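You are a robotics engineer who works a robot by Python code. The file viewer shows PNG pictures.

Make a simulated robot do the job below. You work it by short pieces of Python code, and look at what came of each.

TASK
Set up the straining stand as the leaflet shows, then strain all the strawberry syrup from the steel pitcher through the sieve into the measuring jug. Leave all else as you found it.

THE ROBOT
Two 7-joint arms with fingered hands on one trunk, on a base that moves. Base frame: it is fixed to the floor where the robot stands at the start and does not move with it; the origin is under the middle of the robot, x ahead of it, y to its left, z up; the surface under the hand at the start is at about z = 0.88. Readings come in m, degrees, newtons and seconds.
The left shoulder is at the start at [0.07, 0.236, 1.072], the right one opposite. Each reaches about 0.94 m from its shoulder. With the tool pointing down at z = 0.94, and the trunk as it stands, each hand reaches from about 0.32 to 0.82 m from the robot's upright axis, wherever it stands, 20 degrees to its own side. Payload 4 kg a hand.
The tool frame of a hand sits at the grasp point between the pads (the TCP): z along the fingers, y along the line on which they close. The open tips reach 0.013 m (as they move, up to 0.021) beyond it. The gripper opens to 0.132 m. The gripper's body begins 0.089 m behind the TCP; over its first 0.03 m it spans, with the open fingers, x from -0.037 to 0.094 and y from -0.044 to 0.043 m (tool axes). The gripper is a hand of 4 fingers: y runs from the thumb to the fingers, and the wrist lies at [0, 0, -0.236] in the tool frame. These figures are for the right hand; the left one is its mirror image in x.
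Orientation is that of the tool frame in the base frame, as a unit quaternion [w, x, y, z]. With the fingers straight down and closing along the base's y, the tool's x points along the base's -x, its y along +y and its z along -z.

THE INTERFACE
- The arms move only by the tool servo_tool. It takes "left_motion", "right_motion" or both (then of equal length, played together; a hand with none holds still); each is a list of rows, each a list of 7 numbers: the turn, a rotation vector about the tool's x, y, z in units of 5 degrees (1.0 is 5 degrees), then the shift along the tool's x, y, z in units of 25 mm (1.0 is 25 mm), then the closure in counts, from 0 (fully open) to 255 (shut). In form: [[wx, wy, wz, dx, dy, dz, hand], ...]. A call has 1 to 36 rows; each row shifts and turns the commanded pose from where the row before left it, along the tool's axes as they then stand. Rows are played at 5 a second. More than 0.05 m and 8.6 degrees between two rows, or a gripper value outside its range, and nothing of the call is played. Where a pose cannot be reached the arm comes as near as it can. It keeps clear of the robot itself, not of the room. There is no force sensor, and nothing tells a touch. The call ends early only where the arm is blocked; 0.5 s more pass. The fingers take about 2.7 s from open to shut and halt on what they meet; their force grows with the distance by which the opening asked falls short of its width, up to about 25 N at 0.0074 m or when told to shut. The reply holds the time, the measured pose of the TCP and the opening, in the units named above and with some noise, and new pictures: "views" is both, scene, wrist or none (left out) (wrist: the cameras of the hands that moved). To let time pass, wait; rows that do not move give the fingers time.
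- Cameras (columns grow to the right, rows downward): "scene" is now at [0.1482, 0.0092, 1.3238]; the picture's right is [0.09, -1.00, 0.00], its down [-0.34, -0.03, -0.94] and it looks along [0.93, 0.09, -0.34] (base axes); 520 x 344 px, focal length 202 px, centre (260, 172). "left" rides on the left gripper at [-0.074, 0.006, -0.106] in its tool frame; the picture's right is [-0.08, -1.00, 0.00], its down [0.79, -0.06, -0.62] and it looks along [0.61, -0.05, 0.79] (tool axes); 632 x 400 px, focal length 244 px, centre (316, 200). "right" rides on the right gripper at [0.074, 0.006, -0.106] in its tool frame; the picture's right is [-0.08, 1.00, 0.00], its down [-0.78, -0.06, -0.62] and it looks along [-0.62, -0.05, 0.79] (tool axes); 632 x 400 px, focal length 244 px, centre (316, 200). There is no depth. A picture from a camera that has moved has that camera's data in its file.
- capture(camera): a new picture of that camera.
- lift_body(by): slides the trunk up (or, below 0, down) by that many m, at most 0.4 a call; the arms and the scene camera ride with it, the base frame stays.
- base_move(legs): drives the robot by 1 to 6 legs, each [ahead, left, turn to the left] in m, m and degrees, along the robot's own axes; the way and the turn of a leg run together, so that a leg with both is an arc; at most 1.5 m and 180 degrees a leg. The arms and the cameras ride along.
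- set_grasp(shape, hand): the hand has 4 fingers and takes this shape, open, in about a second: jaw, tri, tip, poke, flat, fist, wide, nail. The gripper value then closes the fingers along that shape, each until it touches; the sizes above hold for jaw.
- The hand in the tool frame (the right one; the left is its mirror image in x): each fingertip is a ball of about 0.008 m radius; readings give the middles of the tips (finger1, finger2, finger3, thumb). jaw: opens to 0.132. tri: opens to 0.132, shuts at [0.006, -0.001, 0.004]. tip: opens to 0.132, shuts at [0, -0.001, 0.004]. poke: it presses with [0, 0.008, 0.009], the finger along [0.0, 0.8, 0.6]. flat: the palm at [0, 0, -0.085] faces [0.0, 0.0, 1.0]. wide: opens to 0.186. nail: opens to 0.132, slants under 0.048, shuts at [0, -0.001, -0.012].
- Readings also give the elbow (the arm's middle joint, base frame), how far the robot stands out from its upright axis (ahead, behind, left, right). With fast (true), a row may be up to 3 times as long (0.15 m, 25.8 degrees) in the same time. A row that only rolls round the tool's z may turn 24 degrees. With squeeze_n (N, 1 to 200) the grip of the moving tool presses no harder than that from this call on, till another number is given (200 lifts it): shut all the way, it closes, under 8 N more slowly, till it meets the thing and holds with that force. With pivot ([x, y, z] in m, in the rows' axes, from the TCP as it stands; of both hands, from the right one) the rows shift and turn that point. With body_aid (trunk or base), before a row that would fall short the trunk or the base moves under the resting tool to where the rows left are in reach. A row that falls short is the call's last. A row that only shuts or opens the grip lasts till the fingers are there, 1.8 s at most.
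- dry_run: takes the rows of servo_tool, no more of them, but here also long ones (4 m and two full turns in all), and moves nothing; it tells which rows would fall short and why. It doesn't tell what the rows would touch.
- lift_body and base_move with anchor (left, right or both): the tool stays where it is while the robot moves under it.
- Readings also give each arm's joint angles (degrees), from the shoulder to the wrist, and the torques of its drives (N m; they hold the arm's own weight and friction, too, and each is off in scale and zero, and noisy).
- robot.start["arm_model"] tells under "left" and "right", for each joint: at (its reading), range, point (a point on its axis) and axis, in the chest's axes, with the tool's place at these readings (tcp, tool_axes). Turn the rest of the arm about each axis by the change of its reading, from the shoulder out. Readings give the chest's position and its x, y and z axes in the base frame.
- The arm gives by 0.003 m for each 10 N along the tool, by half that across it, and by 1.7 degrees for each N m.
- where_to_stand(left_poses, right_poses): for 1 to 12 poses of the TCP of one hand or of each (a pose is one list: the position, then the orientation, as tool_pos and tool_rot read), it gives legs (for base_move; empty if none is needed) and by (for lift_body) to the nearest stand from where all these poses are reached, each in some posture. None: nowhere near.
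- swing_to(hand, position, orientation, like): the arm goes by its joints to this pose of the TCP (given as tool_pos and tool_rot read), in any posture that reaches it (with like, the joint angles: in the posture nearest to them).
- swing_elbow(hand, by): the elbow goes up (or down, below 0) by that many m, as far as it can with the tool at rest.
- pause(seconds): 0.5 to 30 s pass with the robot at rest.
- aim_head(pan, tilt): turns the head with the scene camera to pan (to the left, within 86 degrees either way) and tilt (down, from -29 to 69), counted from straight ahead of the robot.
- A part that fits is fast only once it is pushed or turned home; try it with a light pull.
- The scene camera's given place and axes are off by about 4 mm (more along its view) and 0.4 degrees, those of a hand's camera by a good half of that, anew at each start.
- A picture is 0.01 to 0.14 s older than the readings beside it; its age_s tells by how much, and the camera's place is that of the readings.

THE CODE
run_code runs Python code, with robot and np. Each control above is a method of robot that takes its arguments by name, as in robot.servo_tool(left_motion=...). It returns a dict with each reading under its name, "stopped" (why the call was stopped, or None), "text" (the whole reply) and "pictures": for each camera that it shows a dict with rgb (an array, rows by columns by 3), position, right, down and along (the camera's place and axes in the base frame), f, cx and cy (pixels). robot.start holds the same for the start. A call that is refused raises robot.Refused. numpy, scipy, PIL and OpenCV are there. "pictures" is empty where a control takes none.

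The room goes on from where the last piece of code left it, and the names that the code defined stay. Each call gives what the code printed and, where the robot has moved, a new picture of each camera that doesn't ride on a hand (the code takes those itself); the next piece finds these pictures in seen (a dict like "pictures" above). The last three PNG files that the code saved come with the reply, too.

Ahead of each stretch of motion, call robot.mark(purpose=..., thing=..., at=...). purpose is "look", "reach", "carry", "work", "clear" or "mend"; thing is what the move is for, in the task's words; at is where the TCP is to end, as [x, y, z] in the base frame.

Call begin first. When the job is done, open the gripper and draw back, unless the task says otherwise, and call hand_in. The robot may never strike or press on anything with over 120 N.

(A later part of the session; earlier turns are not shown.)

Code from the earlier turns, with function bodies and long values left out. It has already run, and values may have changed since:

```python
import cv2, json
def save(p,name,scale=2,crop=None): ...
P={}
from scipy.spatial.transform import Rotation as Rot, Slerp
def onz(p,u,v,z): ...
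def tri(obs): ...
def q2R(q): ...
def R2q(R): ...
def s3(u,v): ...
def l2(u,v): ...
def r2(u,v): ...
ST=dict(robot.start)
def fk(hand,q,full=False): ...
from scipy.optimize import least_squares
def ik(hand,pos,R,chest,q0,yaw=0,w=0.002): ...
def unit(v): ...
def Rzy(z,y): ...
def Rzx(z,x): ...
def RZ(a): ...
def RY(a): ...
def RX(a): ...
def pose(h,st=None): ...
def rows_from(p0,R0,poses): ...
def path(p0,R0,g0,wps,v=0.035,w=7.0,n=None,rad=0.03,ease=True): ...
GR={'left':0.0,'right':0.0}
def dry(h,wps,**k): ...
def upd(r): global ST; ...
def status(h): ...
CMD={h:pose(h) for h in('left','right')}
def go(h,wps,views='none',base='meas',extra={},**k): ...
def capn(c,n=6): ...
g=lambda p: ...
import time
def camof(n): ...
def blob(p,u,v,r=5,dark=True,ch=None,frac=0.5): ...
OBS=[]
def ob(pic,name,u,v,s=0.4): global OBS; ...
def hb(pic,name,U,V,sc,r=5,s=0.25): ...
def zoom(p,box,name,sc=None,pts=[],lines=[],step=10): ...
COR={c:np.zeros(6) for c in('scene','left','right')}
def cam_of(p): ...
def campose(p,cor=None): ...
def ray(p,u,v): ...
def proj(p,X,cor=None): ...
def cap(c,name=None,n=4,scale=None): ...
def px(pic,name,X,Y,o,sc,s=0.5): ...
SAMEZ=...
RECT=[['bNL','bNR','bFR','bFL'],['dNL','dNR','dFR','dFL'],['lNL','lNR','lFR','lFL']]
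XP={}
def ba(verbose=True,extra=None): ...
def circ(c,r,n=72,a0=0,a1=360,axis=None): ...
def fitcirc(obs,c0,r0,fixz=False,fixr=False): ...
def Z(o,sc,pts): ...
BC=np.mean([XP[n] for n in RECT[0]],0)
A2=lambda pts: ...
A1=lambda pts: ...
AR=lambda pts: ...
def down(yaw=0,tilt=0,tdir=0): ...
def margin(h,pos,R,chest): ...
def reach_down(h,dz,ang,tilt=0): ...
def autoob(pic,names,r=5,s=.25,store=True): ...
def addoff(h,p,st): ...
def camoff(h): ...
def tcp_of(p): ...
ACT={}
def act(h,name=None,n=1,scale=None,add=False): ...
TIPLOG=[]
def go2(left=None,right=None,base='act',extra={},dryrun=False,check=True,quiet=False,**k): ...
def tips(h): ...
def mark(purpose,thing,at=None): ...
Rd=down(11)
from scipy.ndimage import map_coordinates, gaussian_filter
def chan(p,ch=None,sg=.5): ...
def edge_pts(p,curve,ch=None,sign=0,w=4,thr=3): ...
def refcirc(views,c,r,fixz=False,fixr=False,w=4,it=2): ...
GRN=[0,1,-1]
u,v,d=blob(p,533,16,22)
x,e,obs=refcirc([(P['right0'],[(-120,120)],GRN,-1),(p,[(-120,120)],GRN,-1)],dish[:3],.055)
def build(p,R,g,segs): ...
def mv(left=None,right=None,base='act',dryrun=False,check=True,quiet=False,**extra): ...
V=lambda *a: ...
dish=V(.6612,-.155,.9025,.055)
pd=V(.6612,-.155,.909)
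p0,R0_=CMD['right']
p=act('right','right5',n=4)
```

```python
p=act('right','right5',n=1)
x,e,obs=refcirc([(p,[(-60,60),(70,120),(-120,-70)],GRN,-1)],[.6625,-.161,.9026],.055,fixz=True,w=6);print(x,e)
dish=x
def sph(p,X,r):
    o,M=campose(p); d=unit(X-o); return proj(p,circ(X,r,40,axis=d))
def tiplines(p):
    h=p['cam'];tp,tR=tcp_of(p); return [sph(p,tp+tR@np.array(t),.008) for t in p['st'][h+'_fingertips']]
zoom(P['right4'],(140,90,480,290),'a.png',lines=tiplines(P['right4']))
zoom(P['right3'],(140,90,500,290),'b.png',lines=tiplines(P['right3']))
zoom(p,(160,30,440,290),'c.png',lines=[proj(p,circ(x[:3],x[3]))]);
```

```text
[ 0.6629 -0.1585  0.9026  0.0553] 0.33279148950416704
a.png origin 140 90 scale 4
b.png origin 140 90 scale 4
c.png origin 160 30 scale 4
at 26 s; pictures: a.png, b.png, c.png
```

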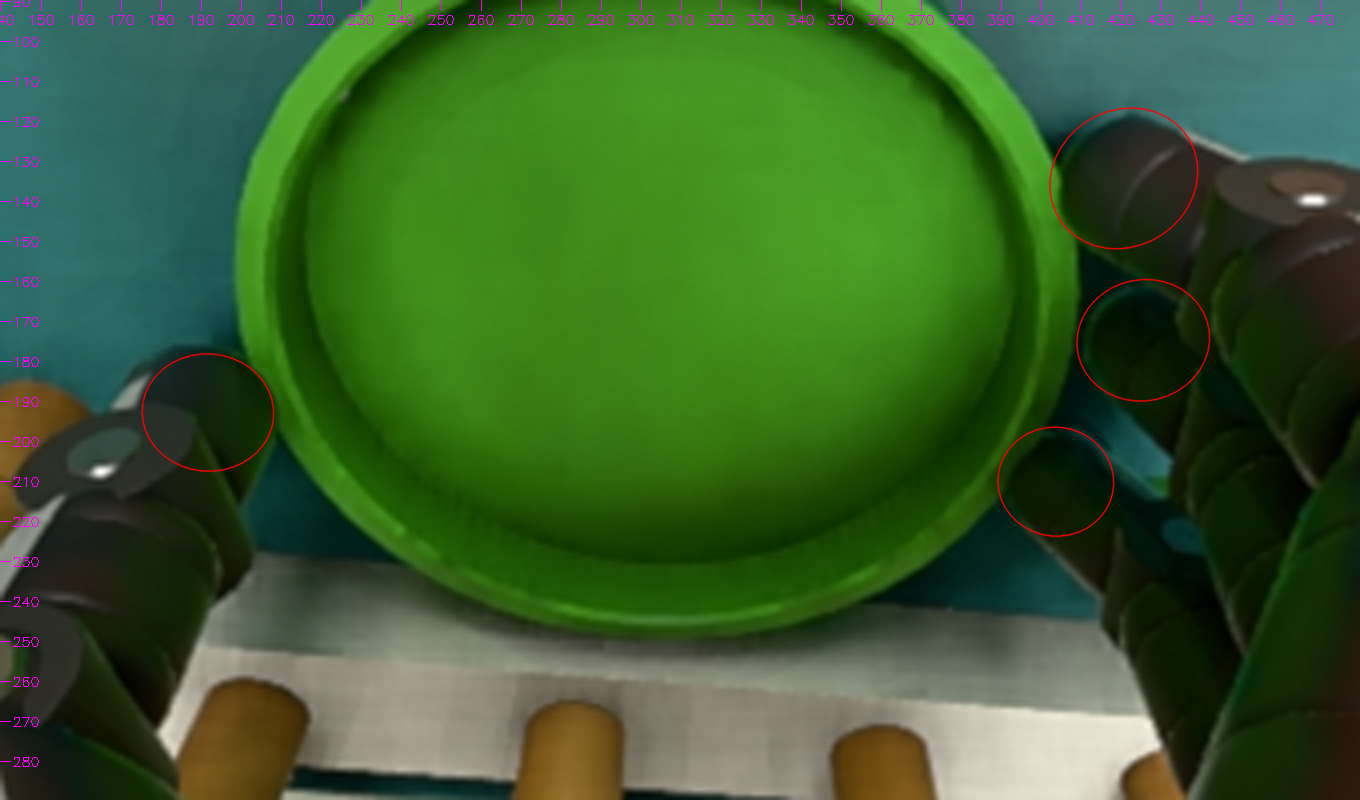

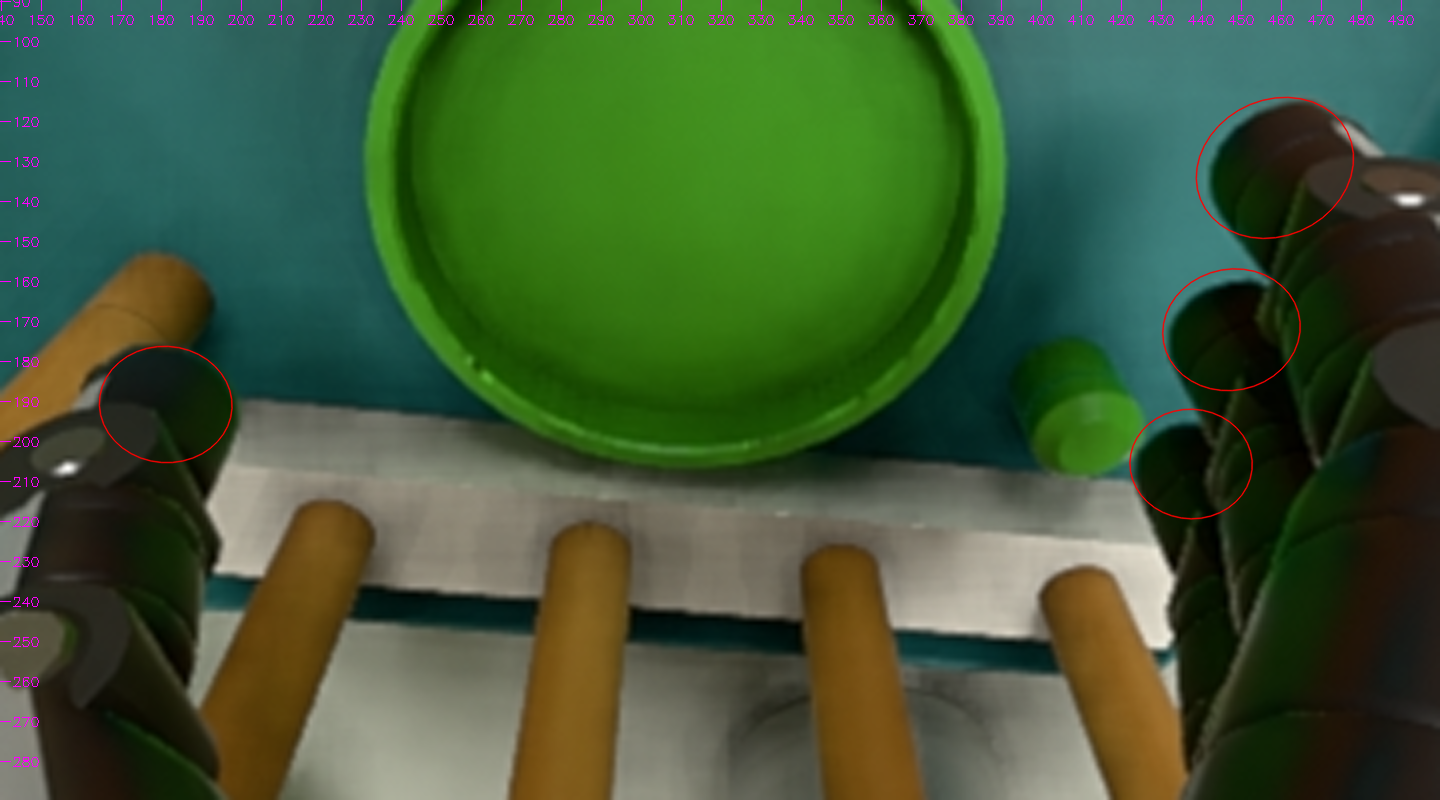

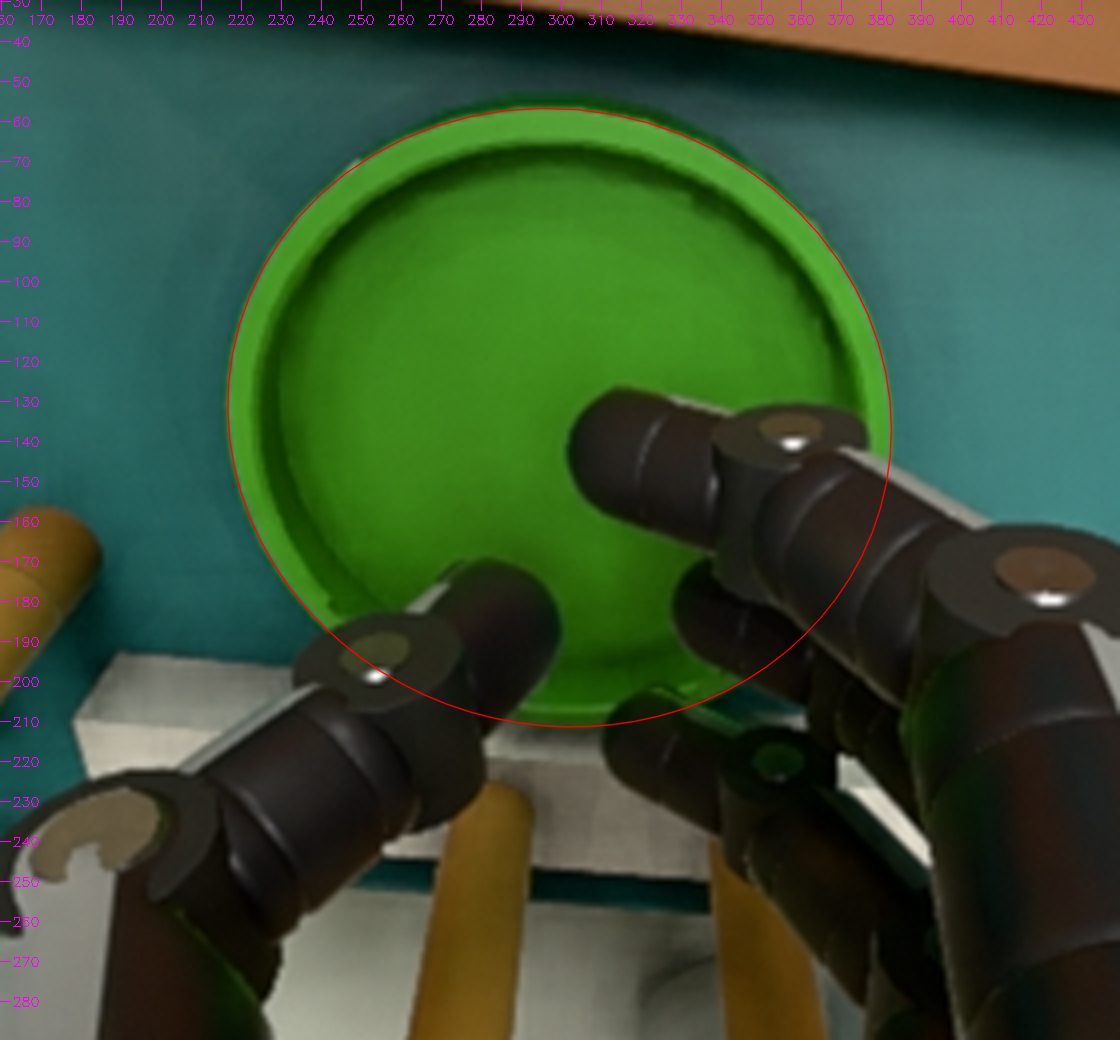

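```python
pd=V(dish[0],dish[1],.9018)+.002*Rd[:,1]
mark('mend','green dish',pd)
mv(right=[14,([(pd+[0,0,.025],Rd),(pd,)],dict(v=.013)),255,255],base='cmd',squeeze_n=15)
tips('right')
p=act('right','right4b',n=2)
zoom(p,(140,50,480,290),'a.png',lines=tiplines(p));
x,e,obs=refcirc([(p,[(-60,60),(120,135),(-135,-110)],GRN,-1)],dish[:3],.055,fixr=True,w=6);print(x,e)
```

```text
right 9 rows t=31.4 at [ 0.6638 -0.156   0.9007] err [ 1.3  0.6 -1.1] mm [0.06 0.1  0.03] open 0.1006
   q [98.1, 33.3, -124.9, 78.8, -61.1, 12.1, 35.7] tq [23.53, -0.84, 7.82, -3.46, 0.06, -0.03, 0.1] elbow [0.4316, -0.2806, 1.3429]
right jaw open 0.1006 [[0.0233, 0.0538, 0.0041], [-0.0002, 0.0592, 0.0054], [-0.0226, 0.0527, 0.0047], [0.0002, -0.0668, 0.0043]]
a.png origin 140 50 scale 4
[ 0.6634 -0.1597  0.9021  0.055 ] 0.25765601793513454
at 31 s; pictures: scene, a.png
```

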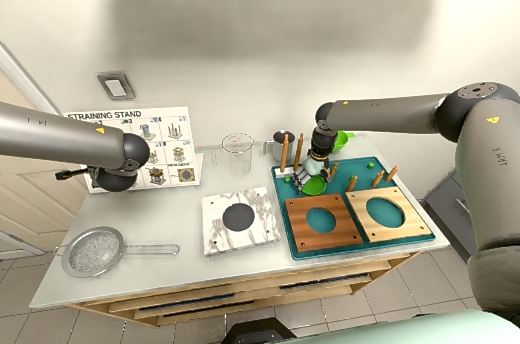

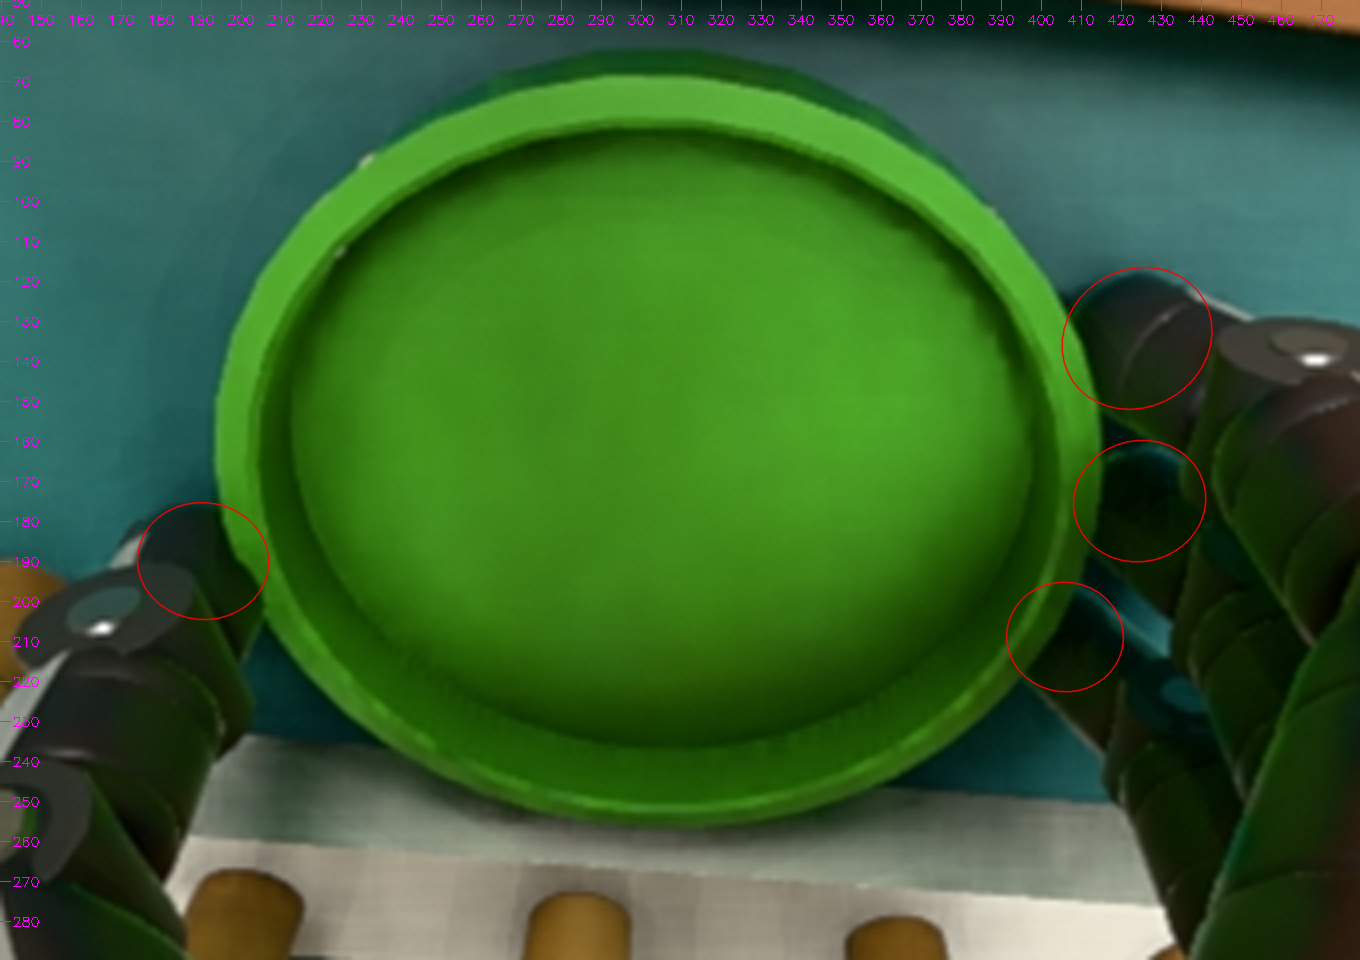

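```python
tp,tR=ACT['right']; dT=tR.T@(x[:3]-tp); print('dish in tool',dT)
Rp=down(25)
tgt=BC+[0,0,.015+.008]-Rp@dT
p0=CMD['right'][0]
mark('carry','green dish',tgt-[0,0,.008])
mv(right=[([(p0+[-.002,.002,.05],),(tgt+[0,0,.035],Rp),(tgt,)],dict(v=.03,rad=.025))],base='cmd')
tips('right')
p=act('right','right6',n=2)
tp,tR=ACT['right']
zoom(p,(100,0,560,340),'a.png',lines=[proj(p,circ(tp+tR@dT,.055)),proj(p,circ(BC,.056))]);
s=cap('scene','scene5'); zoom(s,(190,170,300,270),'b.png');
```

```text
dish in tool [ 0.0011 -0.0035 -0.0015]
right 15 rows t=35.0 at [0.5492 0.1445 0.9303] err [-1.  6. -0.] mm [ 0.13 -0.05 -0.12] open 0.0964
   q [97.6, 4.8, -112.7, 91.7, -67.6, 6.6, 62.0] tq [22.22, 1.25, 9.19, -2.1, 0.12, 0.04, 0.03] elbow [0.4784, -0.1145, 1.3483]
right jaw open 0.0964 [[0.0228, 0.0528, 0.006], [0.0005, 0.0574, 0.0046], [-0.0233, 0.0518, 0.0051], [-0.0001, -0.0636, 0.0025]]
a.png origin 100 0 scale 3
b.png origin 190 170 scale 11
at 35 s; pictures: scene, a.png, b.png
```

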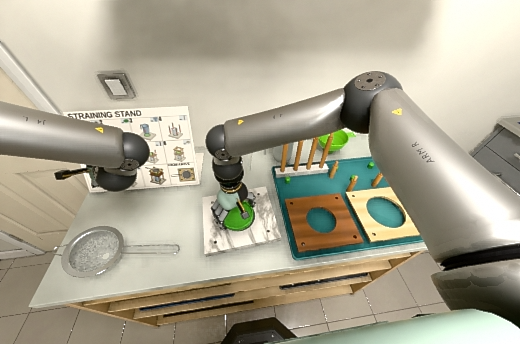

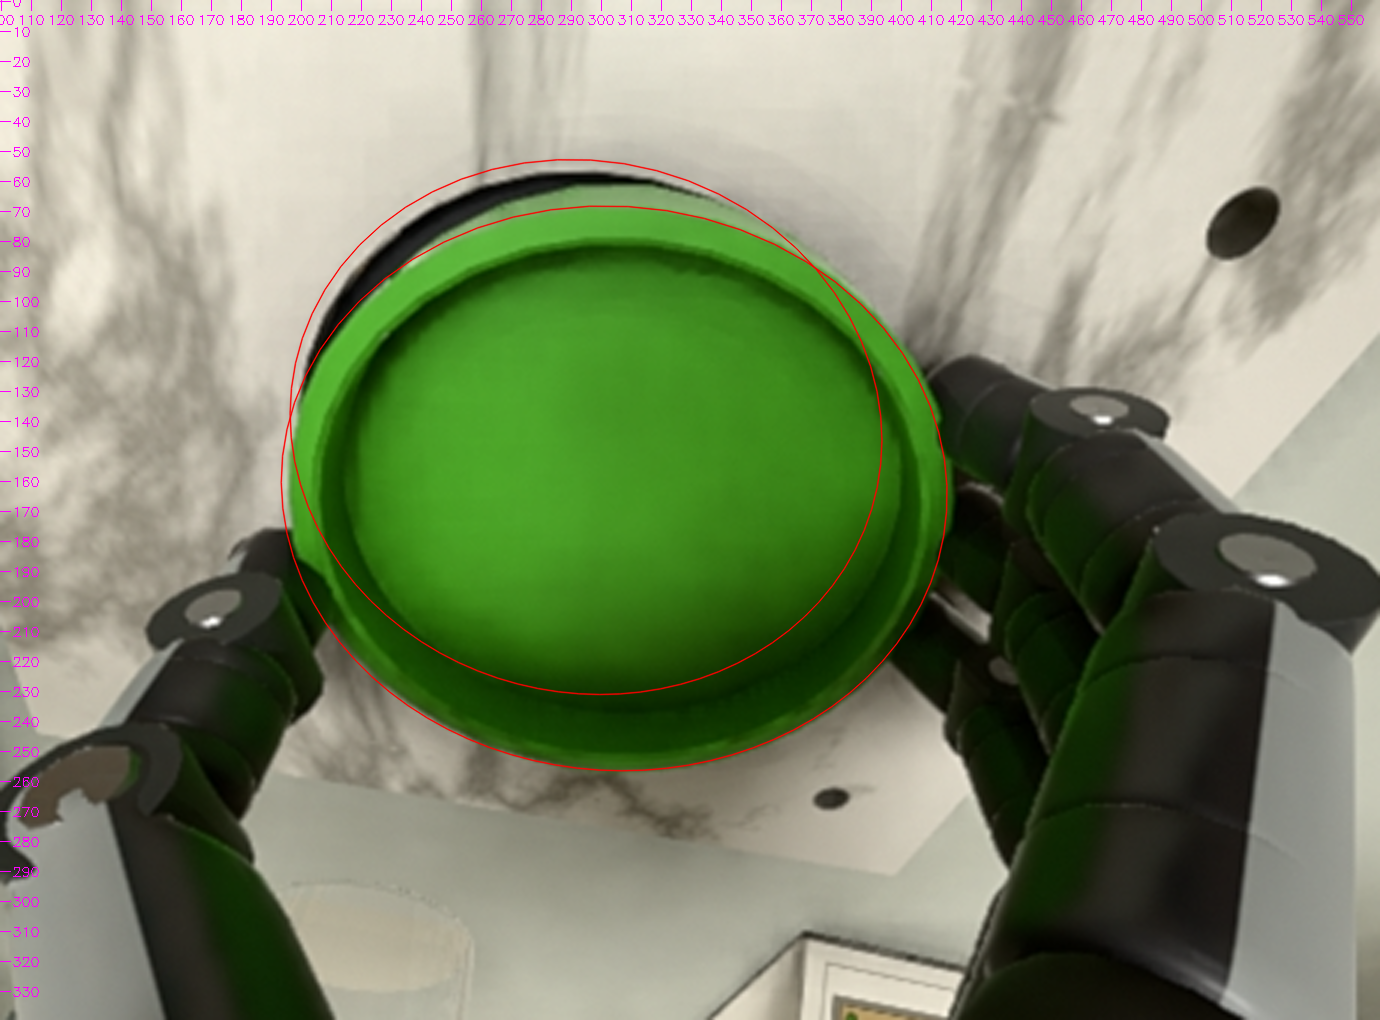

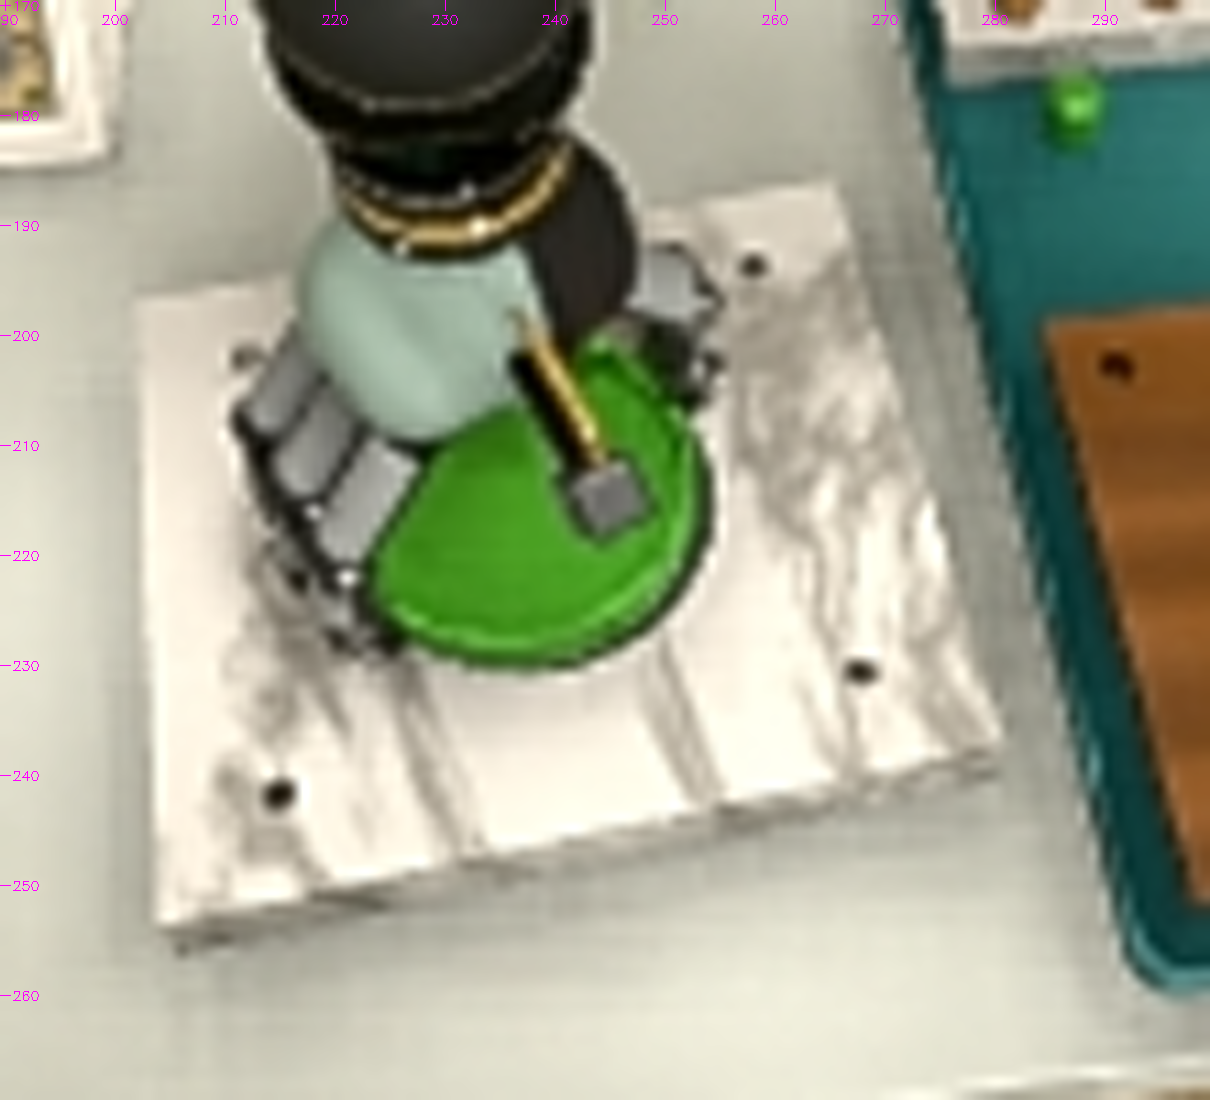

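```python
print(ST['chest position'],ST['chest axes'],ST['robot x, y, heading'],ST['time'])
p2=act('right','right6b',n=1); print(p2['position'],P['right6']['position'],ST['time'])
autoob('scene5',['bNL','bNR','bFR','dFL','dNL','lFL','lFR'],4,store=False)
p=P['right6']
print(blob(p,514,74,20),proj(p,XP['bNL']),blob(p,377,266,10),proj(p,XP['bFL']),Z((100,0),3,[(893,875)]))
autoob('right3',['dFL'],15,store=False)
for n in ['right0','right2','right3','right4','right5','right4b','right6']:
    st=P[n].get('st',robot.start); print(n,st['chest position'],np.array(st['chest axes'])[2],st['robot x, y, heading'],tcp_of(P[n])[0],np.array(st['right_tool_pos']),fk('right',st['right_joint angles'])[0]@np.array(st['chest axes'])+st['chest position'])
```

```text
[0.0632, 0.1228, 1.315] [[1.0, 0.0028, -0.0039], [-0.0028, 1.0, -0.0012], [0.0039, 0.0012, 1.0]] [0.0599, 0.1239, 0.3] 35.0
[0.4798 0.1181 1.0363] [0.4798 0.1181 1.0363] 35.0
scene5 bNL pred [214.9 242. ] res [-0.13 -0.15] d 2.6
scene5 bNR pred [267.7 230.9] res [-0.04 -0.28] d 2.4
scene5 bFR pred [257.9 194. ] res [ 0.02 -0.27] d 1.8
scene5 dFL pred [291.  203.1] res [ 0.05 -0.34] d 2.5
scene5 dNL pred [302.6 243.8] res [-0.19 -0.73] d 2.7
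scene5 lFL pred [352.9 195.8] res [-0.02 -0.28] d 2.0
scene5 lFR pred [395.5 190.8] res [2.09 4.48] d 3.3
(514.0688211274966, 74.01288624242243, np.float64(22.581022920022974)) [512.1205  72.3072] (376.72232430946315, 265.70513092393287, np.float64(8.715884566385117)) [375.5067 265.3865] [array([397.3333, 291.3333])]
right0 [0.0032, 0.0005, 1.0715] [0.0033 0.0003 1.    ] [-0.0018, -0.0017, 0.1] [ 0.5603 -0.1907  1.0854] [ 0.561  -0.1908  1.0857] [ 0.5568 -0.1898  1.0868]
right2 [0.0653, 0.1219, 1.3228] [ 0.0038 -0.0001  1.    ] [0.0599, 0.1239, 0.3] [ 0.5824 -0.1441  1.0856] [ 0.5822 -0.143   1.085 ] [ 0.5807 -0.1423  1.0873]
right3 [0.0644, 0.1214, 1.3233] [0.0041 0.     1.    ] [0.0599, 0.1239, 0.3] [ 0.6588 -0.1538  0.9562] [ 0.6581 -0.1526  0.9566] [ 0.6564 -0.1527  0.9573]
right4 [0.065, 0.1216, 1.32] [0.0041 0.     1.    ] [0.0599, 0.1239, 0.3] [ 0.6624 -0.1561  0.9085] [ 0.6628 -0.1549  0.9084] [ 0.6601 -0.1548  0.9107]
right5 [0.0651, 0.1215, 1.32] [ 0.0041 -0.0001  1.    ] [0.0599, 0.1239, 0.3] [ 0.6596 -0.1501  0.9503] [ 0.659  -0.1491  0.9482] [ 0.6579 -0.1495  0.9524]
right4b [0.0644, 0.1223, 1.3177] [ 0.0042 -0.0001  1.    ] [0.0599, 0.1239, 0.3] [ 0.6639 -0.156   0.9007] [ 0.6618 -0.1552  0.9006] [ 0.6605 -0.1551  0.9043]
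right6 [0.0632, 0.1228, 1.315] [0.0039 0.0012 1.    ] [0.0599, 0.1239, 0.3] [0.5492 0.1445 0.9303] [0.5495 0.1443 0.9309] [0.5461 0.1443 0.9333]
at 35 s; pictures: none, as the robot has not moved
```

```python
def cmdpose(h):
    """commanded pose as the controller has it, from dry runs (nothing moves)"""
    key=h+' fingertips at the last pose, as now bent (base frame)'
    tipsT=np.array(ST[h+'_fingertips']); A=[];B=[]
    rng=np.random.default_rng(1)
    for i in range(8):
        d=rng.uniform(-.004,.004,3) if i else np.zeros(3)
        r=robot.dry_run(**{h+'_motion':[[0,0,0]+[float(x) for x in d/.025]+[float(GR[h])]]})
        A.append(tipsT+d);B.append(np.array(r[key]))
    A=np.concatenate(A);B=np.concatenate(B)
    R=Rot.align_vectors(B-B.mean(0),A-A.mean(0))[0].as_matrix()
    return B.mean(0)-ACT[h][1]@A.mean(0),R
c=cmdpose('right');print(c[0],CMD['right'][0],ACT['right'][0],np.degrees(Rot.from_matrix(c[1]@CMD['right'][1].T).as_rotvec()))
# test how turn and shift of one row combine
key='right fingertips at the last pose, as now bent (base frame)'
r=robot.dry_run(right_motion=[[0,0,6,0,0,0,255]]);a=np.array(r[key]).mean(0)
r=robot.dry_run(right_motion=[[0,0,6,4,0,0,255]]);b=np.array(r[key]).mean(0)
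print(ACT['right'][1].T@(b-a),r['text'])
r=robot.dry_run(right_motion=[[0,0,0,0,0,0,255]]);a=np.array(r[key]).mean(0)
r=robot.dry_run(right_motion=[[0,0,0,0,-1,0,255]]*10);b=np.array(r[key]).mean(0)
print(ACT['right'][1].T@(b-a))
```

```text
[0.5498 0.1408 0.9292] [0.5502 0.1385 0.9303] [0.5492 0.1445 0.9303] [ 0.2446 -0.0842 -0.1881]
[0.1    0.0001 0.0003] every row is in reach
right fingertips at the last pose, as now bent (base frame): [[0.441, 0.154, 0.923], [0.464, 0.156, 0.924], [0.487, 0.149, 0.925], [0.453, 0.035, 0.927]]
[ 0.0001 -0.2499 -0.0004]
at 35 s; pictures: scene
```

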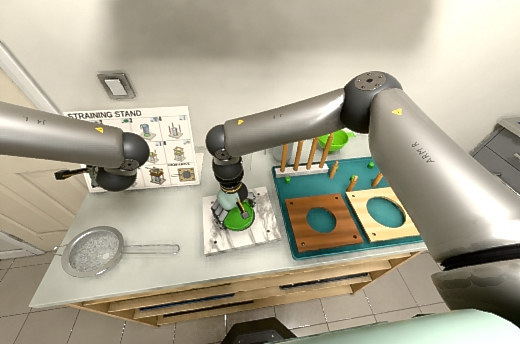

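```python
def campose(p,cor=None,loc=None):
    c=(cor or COR)[p['cam']]
    if '_M' not in p:
        M=np.c_[p['right'],p['down'],p['along']];U,_,Vt=np.linalg.svd(M);p['_M']=U@Vt
    M=p['_M']; o=np.array(p['position'])+M@c[:3]; M=M@Rot.from_rotvec(c[3:6]).as_matrix()
    l=p.get('loc') if loc is None else loc
    if l is not None: o=o+l[:3]; M=Rot.from_rotvec(l[3:]).as_matrix()@M
    return o,M
def proj(p,X,cor=None,loc=None):
    o,M=campose(p,cor,loc); d=(np.array(X)-o)@M
    return np.stack([p['cx']-.5+p['f']*d[...,0]/d[...,2],p['cy']-.5+p['f']*d[...,1]/d[...,2]],-1)
EDG=[]
def ba(verbose=True,extra=None,sp=.0005,sr=.04):
    names=sorted({o[1] for o in OBS}); cams=['scene','left','right']
    for n in names:
        if n not in XP:
            os_=[o for o in OBS if o[1]==n]
            XP[n]=tri([(P[o[0]],o[2],o[3]) for o in os_])[0] if len(os_)>1 else onz(P[os_[0][0]],os_[0][2],os_[0][3],.9087)
    pics=sorted({o[0] for o in OBS}); nP=len(pics)
    x0=np.r_[np.concatenate([COR[c] for c in cams]),.056,np.concatenate([P[pc].get('loc',np.zeros(6)) for pc in pics]),np.concatenate([XP[n] for n in names])]
    idx={pc:[o for o in OBS if o[0]==pc] for pc in pics}
    def f(x,show=False):
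        cor={c:x[6*i:6*i+6] for i,c in enumerate(cams)}; loc=dict(zip(pics,x[19:19+6*nP].reshape(-1,6))); X=dict(zip(names,x[19+6*nP:].reshape(-1,3))); r=[]
        for pc in pics:
            os_=idx[pc]; e=proj(P[pc],np.array([X[o[1]] for o in os_]),cor,loc[pc])-np.array([o[2:4] for o in os_])
            if show: print(pc,'loc',(loc[pc][:3]*1000).round(1),np.degrees(loc[pc][3:]).round(2),'rms %.2f max %.2f'%(np.sqrt((e**2).mean()),np.abs(e).max()))
            r+=list((e/np.array([[o[4]] for o in os_])).ravel())+list(loc[pc][:3]/sp)+list(loc[pc][3:]/np.radians(sr))
        C=np.mean([X[n] for n in RECT[0]],0)
        for pc,pts in EDG:
            p=P[pc];o,M=campose(p,cor,loc[pc]);d=np.c_[(pts[:,0]+.5-p['cx'])/p['f'],(pts[:,1]+.5-p['cy'])/p['f'],np.ones(len(pts))]@M.T
            Y=o+d*((C[2]-o[2])/d[:,2])[:,None]; e=np.linalg.norm(Y[:,:2]-C[:2],axis=1)-x[18]
            if show: print(pc,'recess',(e*1000).round(1)[::3])
            r+=list(e/(.0003*np.sqrt(len(pts)/3)))
        for c in cams:
            k=1 if c=='scene' else .6
            r+=list(cor[c][:3]/(np.array([.003,.003,.005])*k))+list(cor[c][3:]/np.radians(.35*k))
        for gz in SAMEZ:
            z=np.array([X[n][2] for n in gz if n in X]); r+=list((z-z.mean())/.0002)
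        for a,b,c,e in RECT:
            r+=list((X[a]+X[c]-X[b]-X[e])[:2]/.0001); r.append((np.linalg.norm(X[a]-X[c])-np.linalg.norm(X[b]-X[e]))/.0001)
            r+=[(np.linalg.norm(X[a]-X[b])-.17)/.0001,(np.linalg.norm(X[b]-X[c])-.15)/.0001]
        if extra: r+=list(extra(X,cor))
        return np.array(r)
    s=least_squares(f,x0,x_scale=1e-3,loss='soft_l1',f_scale=2,max_nfev=15)
    for i,c in enumerate(cams): COR[c]=s.x[6*i:6*i+6]
    for pc,l in zip(pics,s.x[19:19+6*nP].reshape(-1,6)): P[pc]['loc']=l
    XP.update(dict(zip(names,s.x[19+6*nP:].reshape(-1,3))))
    global BC; BC=np.mean([XP[n] for n in RECT[0]],0)
    if verbose:
        f(s.x,True)
        cov=np.sqrt(np.diag(np.linalg.pinv(s.jac.T@s.jac)))
        for i,c in enumerate(cams): print(c,(COR[c][:3]*1000).round(1),np.degrees(COR[c][3:]).round(2),'+-',(cov[6*i:6*i+3]*1000).round(1))
        print('BC',BC,'recess r',s.x[18])
autoob('scene4',['bNL','bNR','bFR','bFL','dNR','dFR','lNL','lNR','lFR','lFL'],4)
autoob('scene5',['bNL','bNR','bFR','dFL','lFL'],4)
autoob('right2',['dFR','dFL','lFR','lFL'],9)
ob('right3','dFL',532.64,15.5,.6);ob('right3','dcFL',543.0,66.67,.7)
ob('right6','bNL',514.07,74.01,.5);ob('right6','bFL',376.72,265.7,.3)
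EDG=[('left0',np.array(refcirc([(P['left0'],[(80,290)],None,1)],BC,.056,fixz=True,w=3)[2][0][1]))]
p=P['right6']; pts=np.array(edge_pts(p,proj(p,circ(BC,.0545,14,205,270))[::-1],[1,0,1],1,5)); EDG.append(('right6',pts))
p=P['right2']; pts2=np.array(edge_pts(p,proj(p,circ(BC,.056,20,-130,-30))[::-1],None,1,3)); EDG.append(('right2',pts2))
t0=time.time();ba();print(time.time()-t0)
p=P['right6']
zoom(p,(170,30,450,280),'a.png',pts=pts,lines=[proj(p,circ(BC,.056))]);
```

```text
scene4 bNL pred [214.9 243. ] res [-0.13 -0.22] d 2.7
scene4 bNR pred [267.3 232. ] res [-0.08 -0.31] d 2.5
scene4 bFR pred [257.6 195.2] res [ 0.1  -0.11] d 1.7
scene4 bFL pred [211.9 203.5] res [ 0.06 -0.19] d 2.1
scene4 dNR pred [353.4 237.6] res [-0.03 -0.43] d 2.9
scene4 dFR pred [335.4 198.9] res [-0.21 -0.33] d 2.3
scene4 lNL pred [372.3 235. ] res [ 0.11 -0.35] d 2.7
scene4 lNR pred [420.5 228.4] res [-0.02 -0.14] d 2.7
scene4 lFR pred [394.3 191.9] res [-0.22 -0.38] d 2.2
scene4 lFL pred [351.9 196.9] res [ 0.23 -0.22] d 2.0
scene5 bNL pred [214.9 242. ] res [-0.13 -0.15] d 2.6
scene5 bNR pred [267.7 230.9] res [-0.04 -0.28] d 2.4
scene5 bFR pred [257.9 194. ] res [ 0.02 -0.27] d 1.8
scene5 dFL pred [291.  203.1] res [ 0.05 -0.34] d 2.5
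scene5 lFL pred [352.9 195.8] res [-0.02 -0.28] d 2.0
right2 dFR pred [237.8  93.3] res [0.01 1.03] d 10.2
right2 dFL pred [396.8  81.3] res [0.44 0.79] d 10.4
right2 lFR pred [ 31.8 108.9] res [0.9  1.23] d 9.3
right2 lFL pred [179.9  97.7] res [0.24 1.09] d 9.8
left0 loc [ 0.1 -0.1  0. ] [-0. -0.  0.] rms 0.17 max 0.43
right0 loc [0.4 0.1 0.1] [ 0.01 -0.01  0.02] rms 0.08 max 0.17
right2 loc [-0.3  0.1 -0.3] [-0.    0.01 -0.01] rms 0.12 max 0.23
right3 loc [-0.1  0.1 -0. ] [0. 0. 0.] rms 0.27 max 0.45
right6 loc [ 0.1 -0.3  0.1] [-0.   -0.   -0.01] rms 0.09 max 0.12
scene1 loc [-0.  -0.   0.3] [-0.   -0.01 -0.01] rms 0.15 max 0.48
scene2 loc [ 0.1 -0.   0.1] [-0.   -0.01 -0.  ] rms 0.21 max 0.66
scene3 loc [-0.   0.  -0.1] [0.01 0.   0.01] rms 0.08 max 0.15
scene4 loc [-0.1  0.  -0. ] [ 0.    0.01 -0.01] rms 0.12 max 0.24
scene5 loc [-0.1  0.  -0.1] [ 0.    0.01 -0.  ] rms 0.06 max 0.11
left0 recess [ 0.2  0.   0.  -0.1  0.  -0.1  0.3  0.   0.   0.2  0.   0.1 -0.2  0.3]
right6 recess [ 0.2  0.1 -0.3 -0.  -0.2]
right2 recess [-0.   0.1  0.1  0.1 -0.1 -0.1]
scene [-0.1 -3.  -1.3] [0.06 0.15 0.14] +- [1.2 1.1 1. ]
left [ 0.8 -0.6 -2.4] [0.08 0.09 0.03] +- [1.2 1.2 1.5]
right [ 0.6 -1.9  1.8] [-0.03  0.2  -0.03] +- [1.1 1.1 1.1]
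BC [0.551  0.1349 0.9085] recess r 0.05573164471285055
3.3029162883758545
a.png origin 170 30 scale 4
at 35 s; pictures: a.png
```

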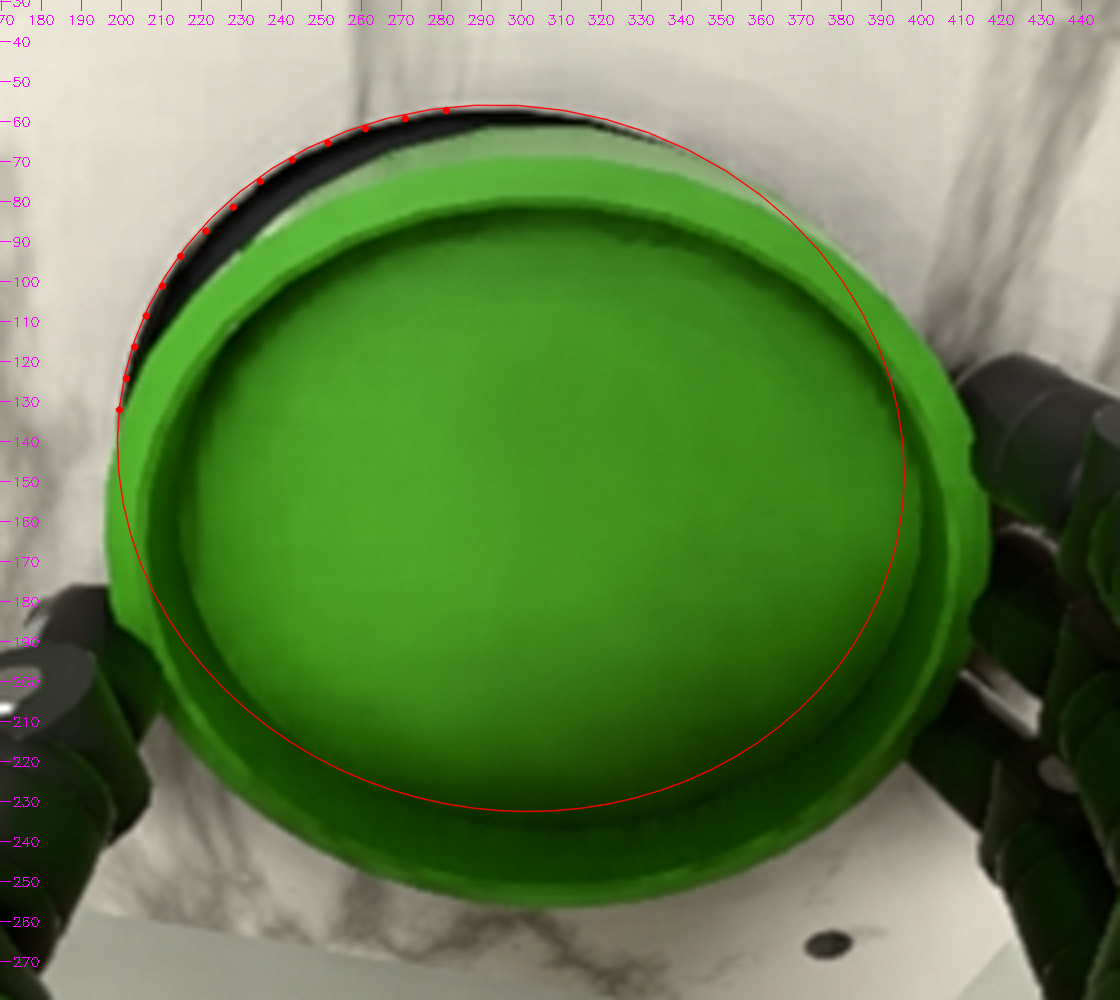

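```python
x0,e,_=refcirc([(P['right0'],[(-120,120)],GRN,-1),(P['right2'],[(-120,120)],GRN,-1),(P['right3'],[(-120,120)],GRN,-1)],[.6612,-.155,.9026],.055);print(x0,e)
p=P['right6'];tp,tR=tcp_of(p)
x,e,obs=refcirc([(p,[(-35,80),(160,260),(-85,-75)],[-.5,1,-.5],-1)],tp+tR@dT,x0[3],fixr=True,w=4);print(x,e,'off',(x[:3]-BC)*1000)
zoom(p,(170,30,450,280),'a.png',pts=obs[0][1],lines=[proj(p,circ(x[:3],x[3])),proj(p,circ(x[:3]-[0,0,.015],x[3]))]);
```

```text
[ 0.6607 -0.156   0.9019  0.0549] 0.20989074148809897
[0.5492 0.1401 0.9309 0.0549] 0.3266455087859488 off [-1.7913  5.1773 22.3924]
a.png origin 170 30 scale 4
at 35 s; pictures: a.png
```

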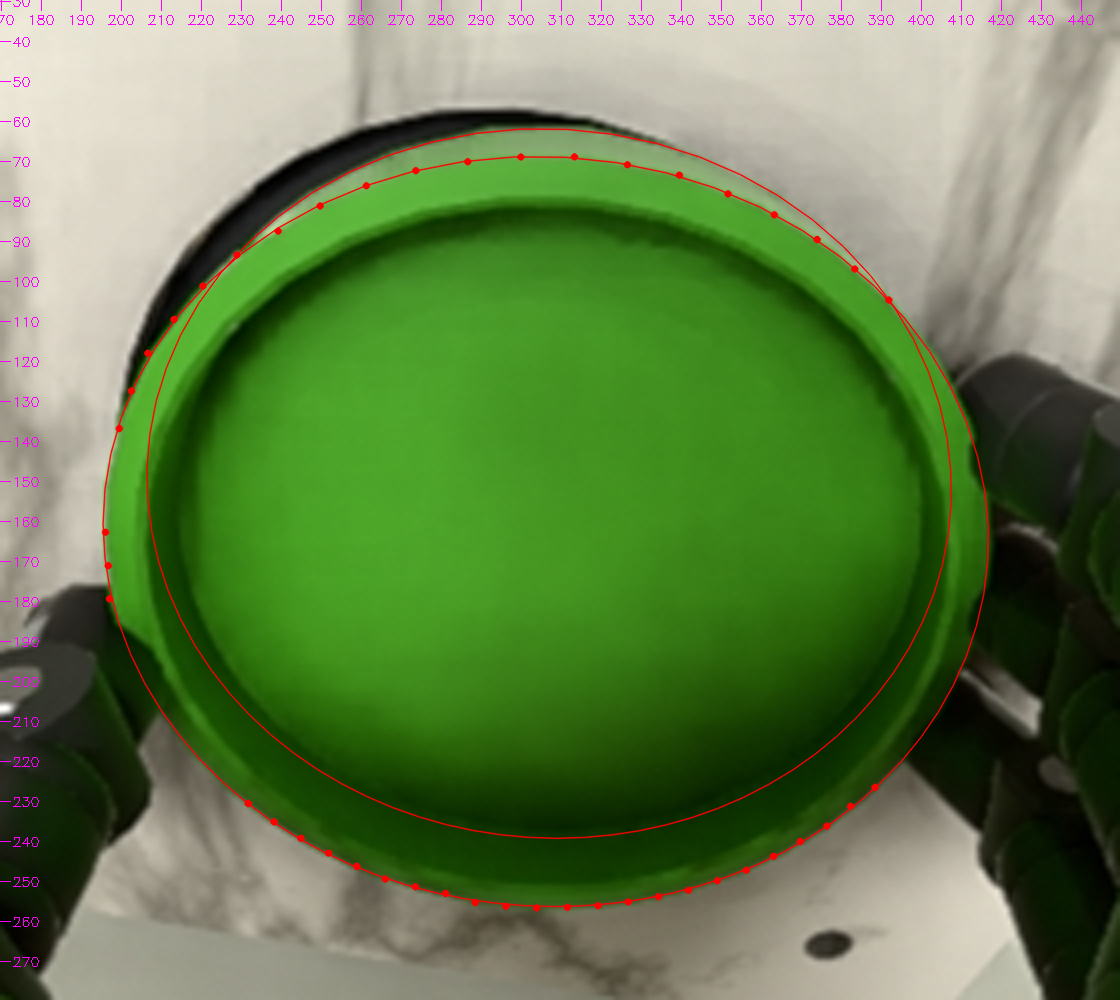

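```python
def sync(h):
    CMD[h]=(cmdpose(h)[0],CMD[h][1])
p0=CMD['right'][0]; d=BC-x[:3]; d[2]=-.006
mv(right=[([(p0+d,)],dict(n=2)),255],base='cmd')
p=act('right','right7',n=2)
u,v,_=blob(p,*proj(p,XP['bNL']),20);print(np.array([u,v])-proj(p,XP['bNL']));u,v,_=blob(p,*proj(p,XP['bFL']),10);print(np.array([u,v])-proj(p,XP['bFL']))
x,e,obs=refcirc([(p,[(-35,80),(160,260),(-85,-75)],[-.5,1,-.5],-1)],x[:3]+d,x0[3],fixr=True,w=4);print(x,e,'off',(x[:3]-BC)*1000)
zoom(p,(170,30,450,280),'a.png',lines=[proj(p,circ(BC,.0557))]);
```

```text
right 3 rows t=36.5 at [0.5524 0.1373 0.9229] err [ 0.5  4.  -1.4] mm [ 0.2  -0.09 -0.17] open 0.0964
   q [96.9, 5.7, -113.3, 91.7, -67.0, 5.9, 61.1] tq [22.43, 1.01, 8.56, -1.78, -0.15, 0.0, 0.08] elbow [0.4773, -0.1174, 1.3426]
[-1.3478  1.8381]
[-0.4614  0.6043]
[0.5522 0.1336 0.9237 0.0549] 0.3318496793260631 off [ 1.2713 -1.2869 15.1775]
a.png origin 170 30 scale 4
at 37 s; pictures: scene, a.png
```

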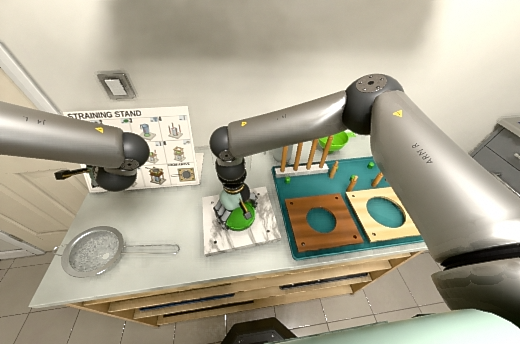

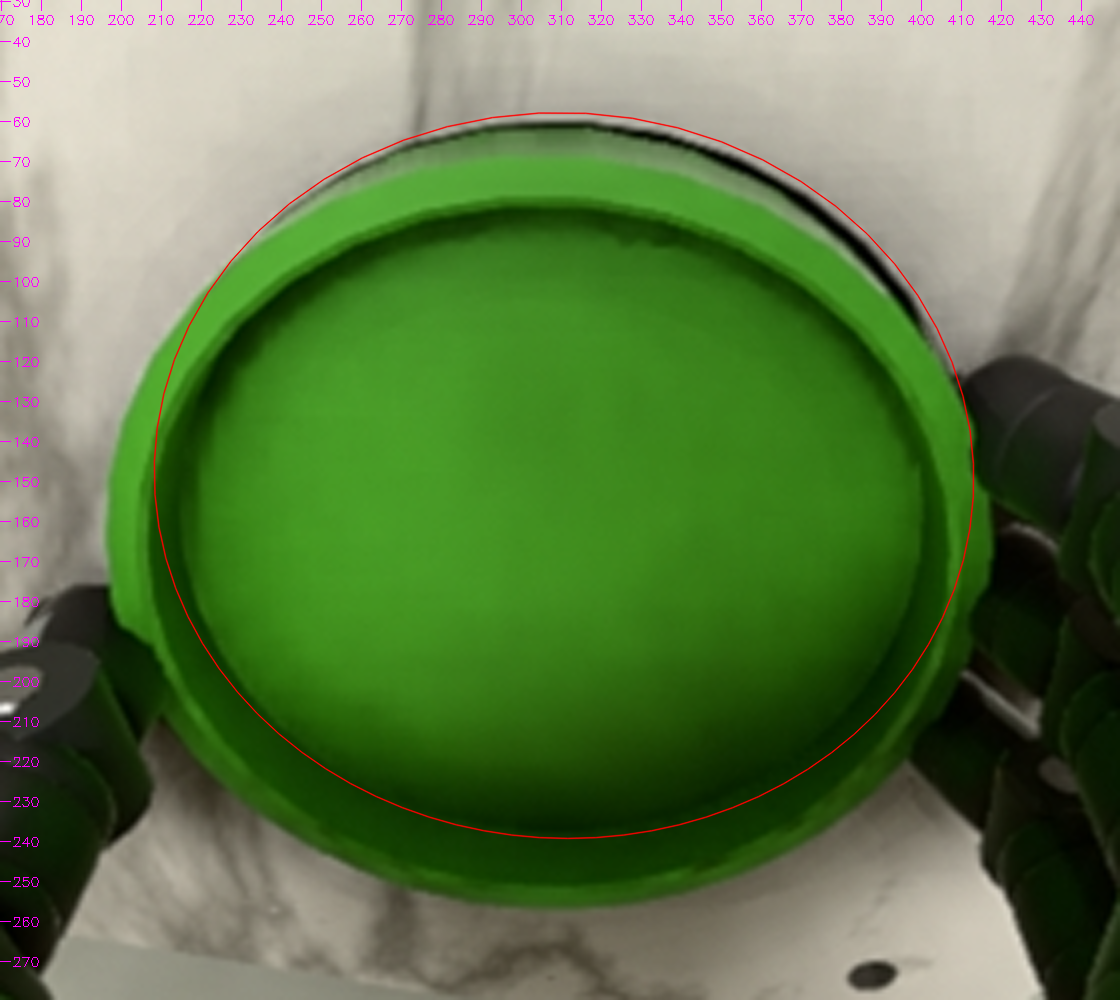

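```python
def locate(p,obs=[],edge=None,sp=.001,sr=.08,verbose=True):
    """obs: (X,(u,v),sigma); edge: (pts,C,r)"""
    def f(l):
        r=list(l[:3]/sp)+list(l[3:]/np.radians(sr))
        for X,uv,s in obs: r+=list((proj(p,X,None,l)-uv)/s)
        if edge is not None:
            pts,C,rr=edge;o,M=campose(p,None,l);d=np.c_[(pts[:,0]+.5-p['cx'])/p['f'],(pts[:,1]+.5-p['cy'])/p['f'],np.ones(len(pts))]@M.T
            Y=o+d*((C[2]-o[2])/d[:,2])[:,None]; r+=list((np.linalg.norm(Y[:,:2]-C[:2],axis=1)-rr)/(.0002*np.sqrt(len(pts)/3)))
        return np.array(r)
    s=least_squares(f,np.zeros(6),x_scale=1e-3,loss='soft_l1',f_scale=2); p['loc']=s.x
    if verbose: print('loc',(s.x[:3]*1000).round(1),np.degrees(s.x[3:]).round(2),'res',[tuple((proj(p,X)-uv).round(1).tolist()) for X,uv,_ in obs])
def holeobs(p,names,rad=.0048,s=.3):
    out=[]
    for n in names:
        X=XP[n] if isinstance(n,str) else n
        C=proj(p,circ(X,rad,37)[:-1]); c=(C.max(0)+C.min(0))/2; r=int(np.ceil((C.max(0)-C.min(0)).max()*.5*1.5+2.5))
        H,W=p['rgb'].shape[:2]
        if not(r*.7<c[0]<W-r*.7 and r*.7<c[1]<H-r*.7): print(n,'outside');continue
        u,v,d=blob(p,*c,r); out.append((X,np.array([u,v])-(c-proj(p,X)),s))
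    return out
p=P['right7'];p['loc']=None
pts=np.array(edge_pts(p,proj(p,circ(BC,.0547,14,150,225))[::-1],[1,0,1],1,3))
locate(p,holeobs(p,['bNL','bFL']),(pts,BC,.0557))
x,e,obs=refcirc([(p,[(-35,80),(160,260),(-85,-75)],[-.5,1,-.5],-1)],x[:3],x0[3],fixr=True,w=4);print(x,e,'off',(x[:3]-BC)*1000)
zoom(p,(170,30,450,280),'a.png',pts=pts,lines=[proj(p,circ(BC,.0557))]);
```

```text
loc [-0.9  0.  -0.1] [-0.   -0.    0.01] res [(-0.0, -0.1), (-0.1, 0.1)]
[0.5514 0.1337 0.9235 0.0549] 0.33635539023737543 off [ 0.3963 -1.254  15.0362]
a.png origin 170 30 scale 4
at 37 s; pictures: a.png
```

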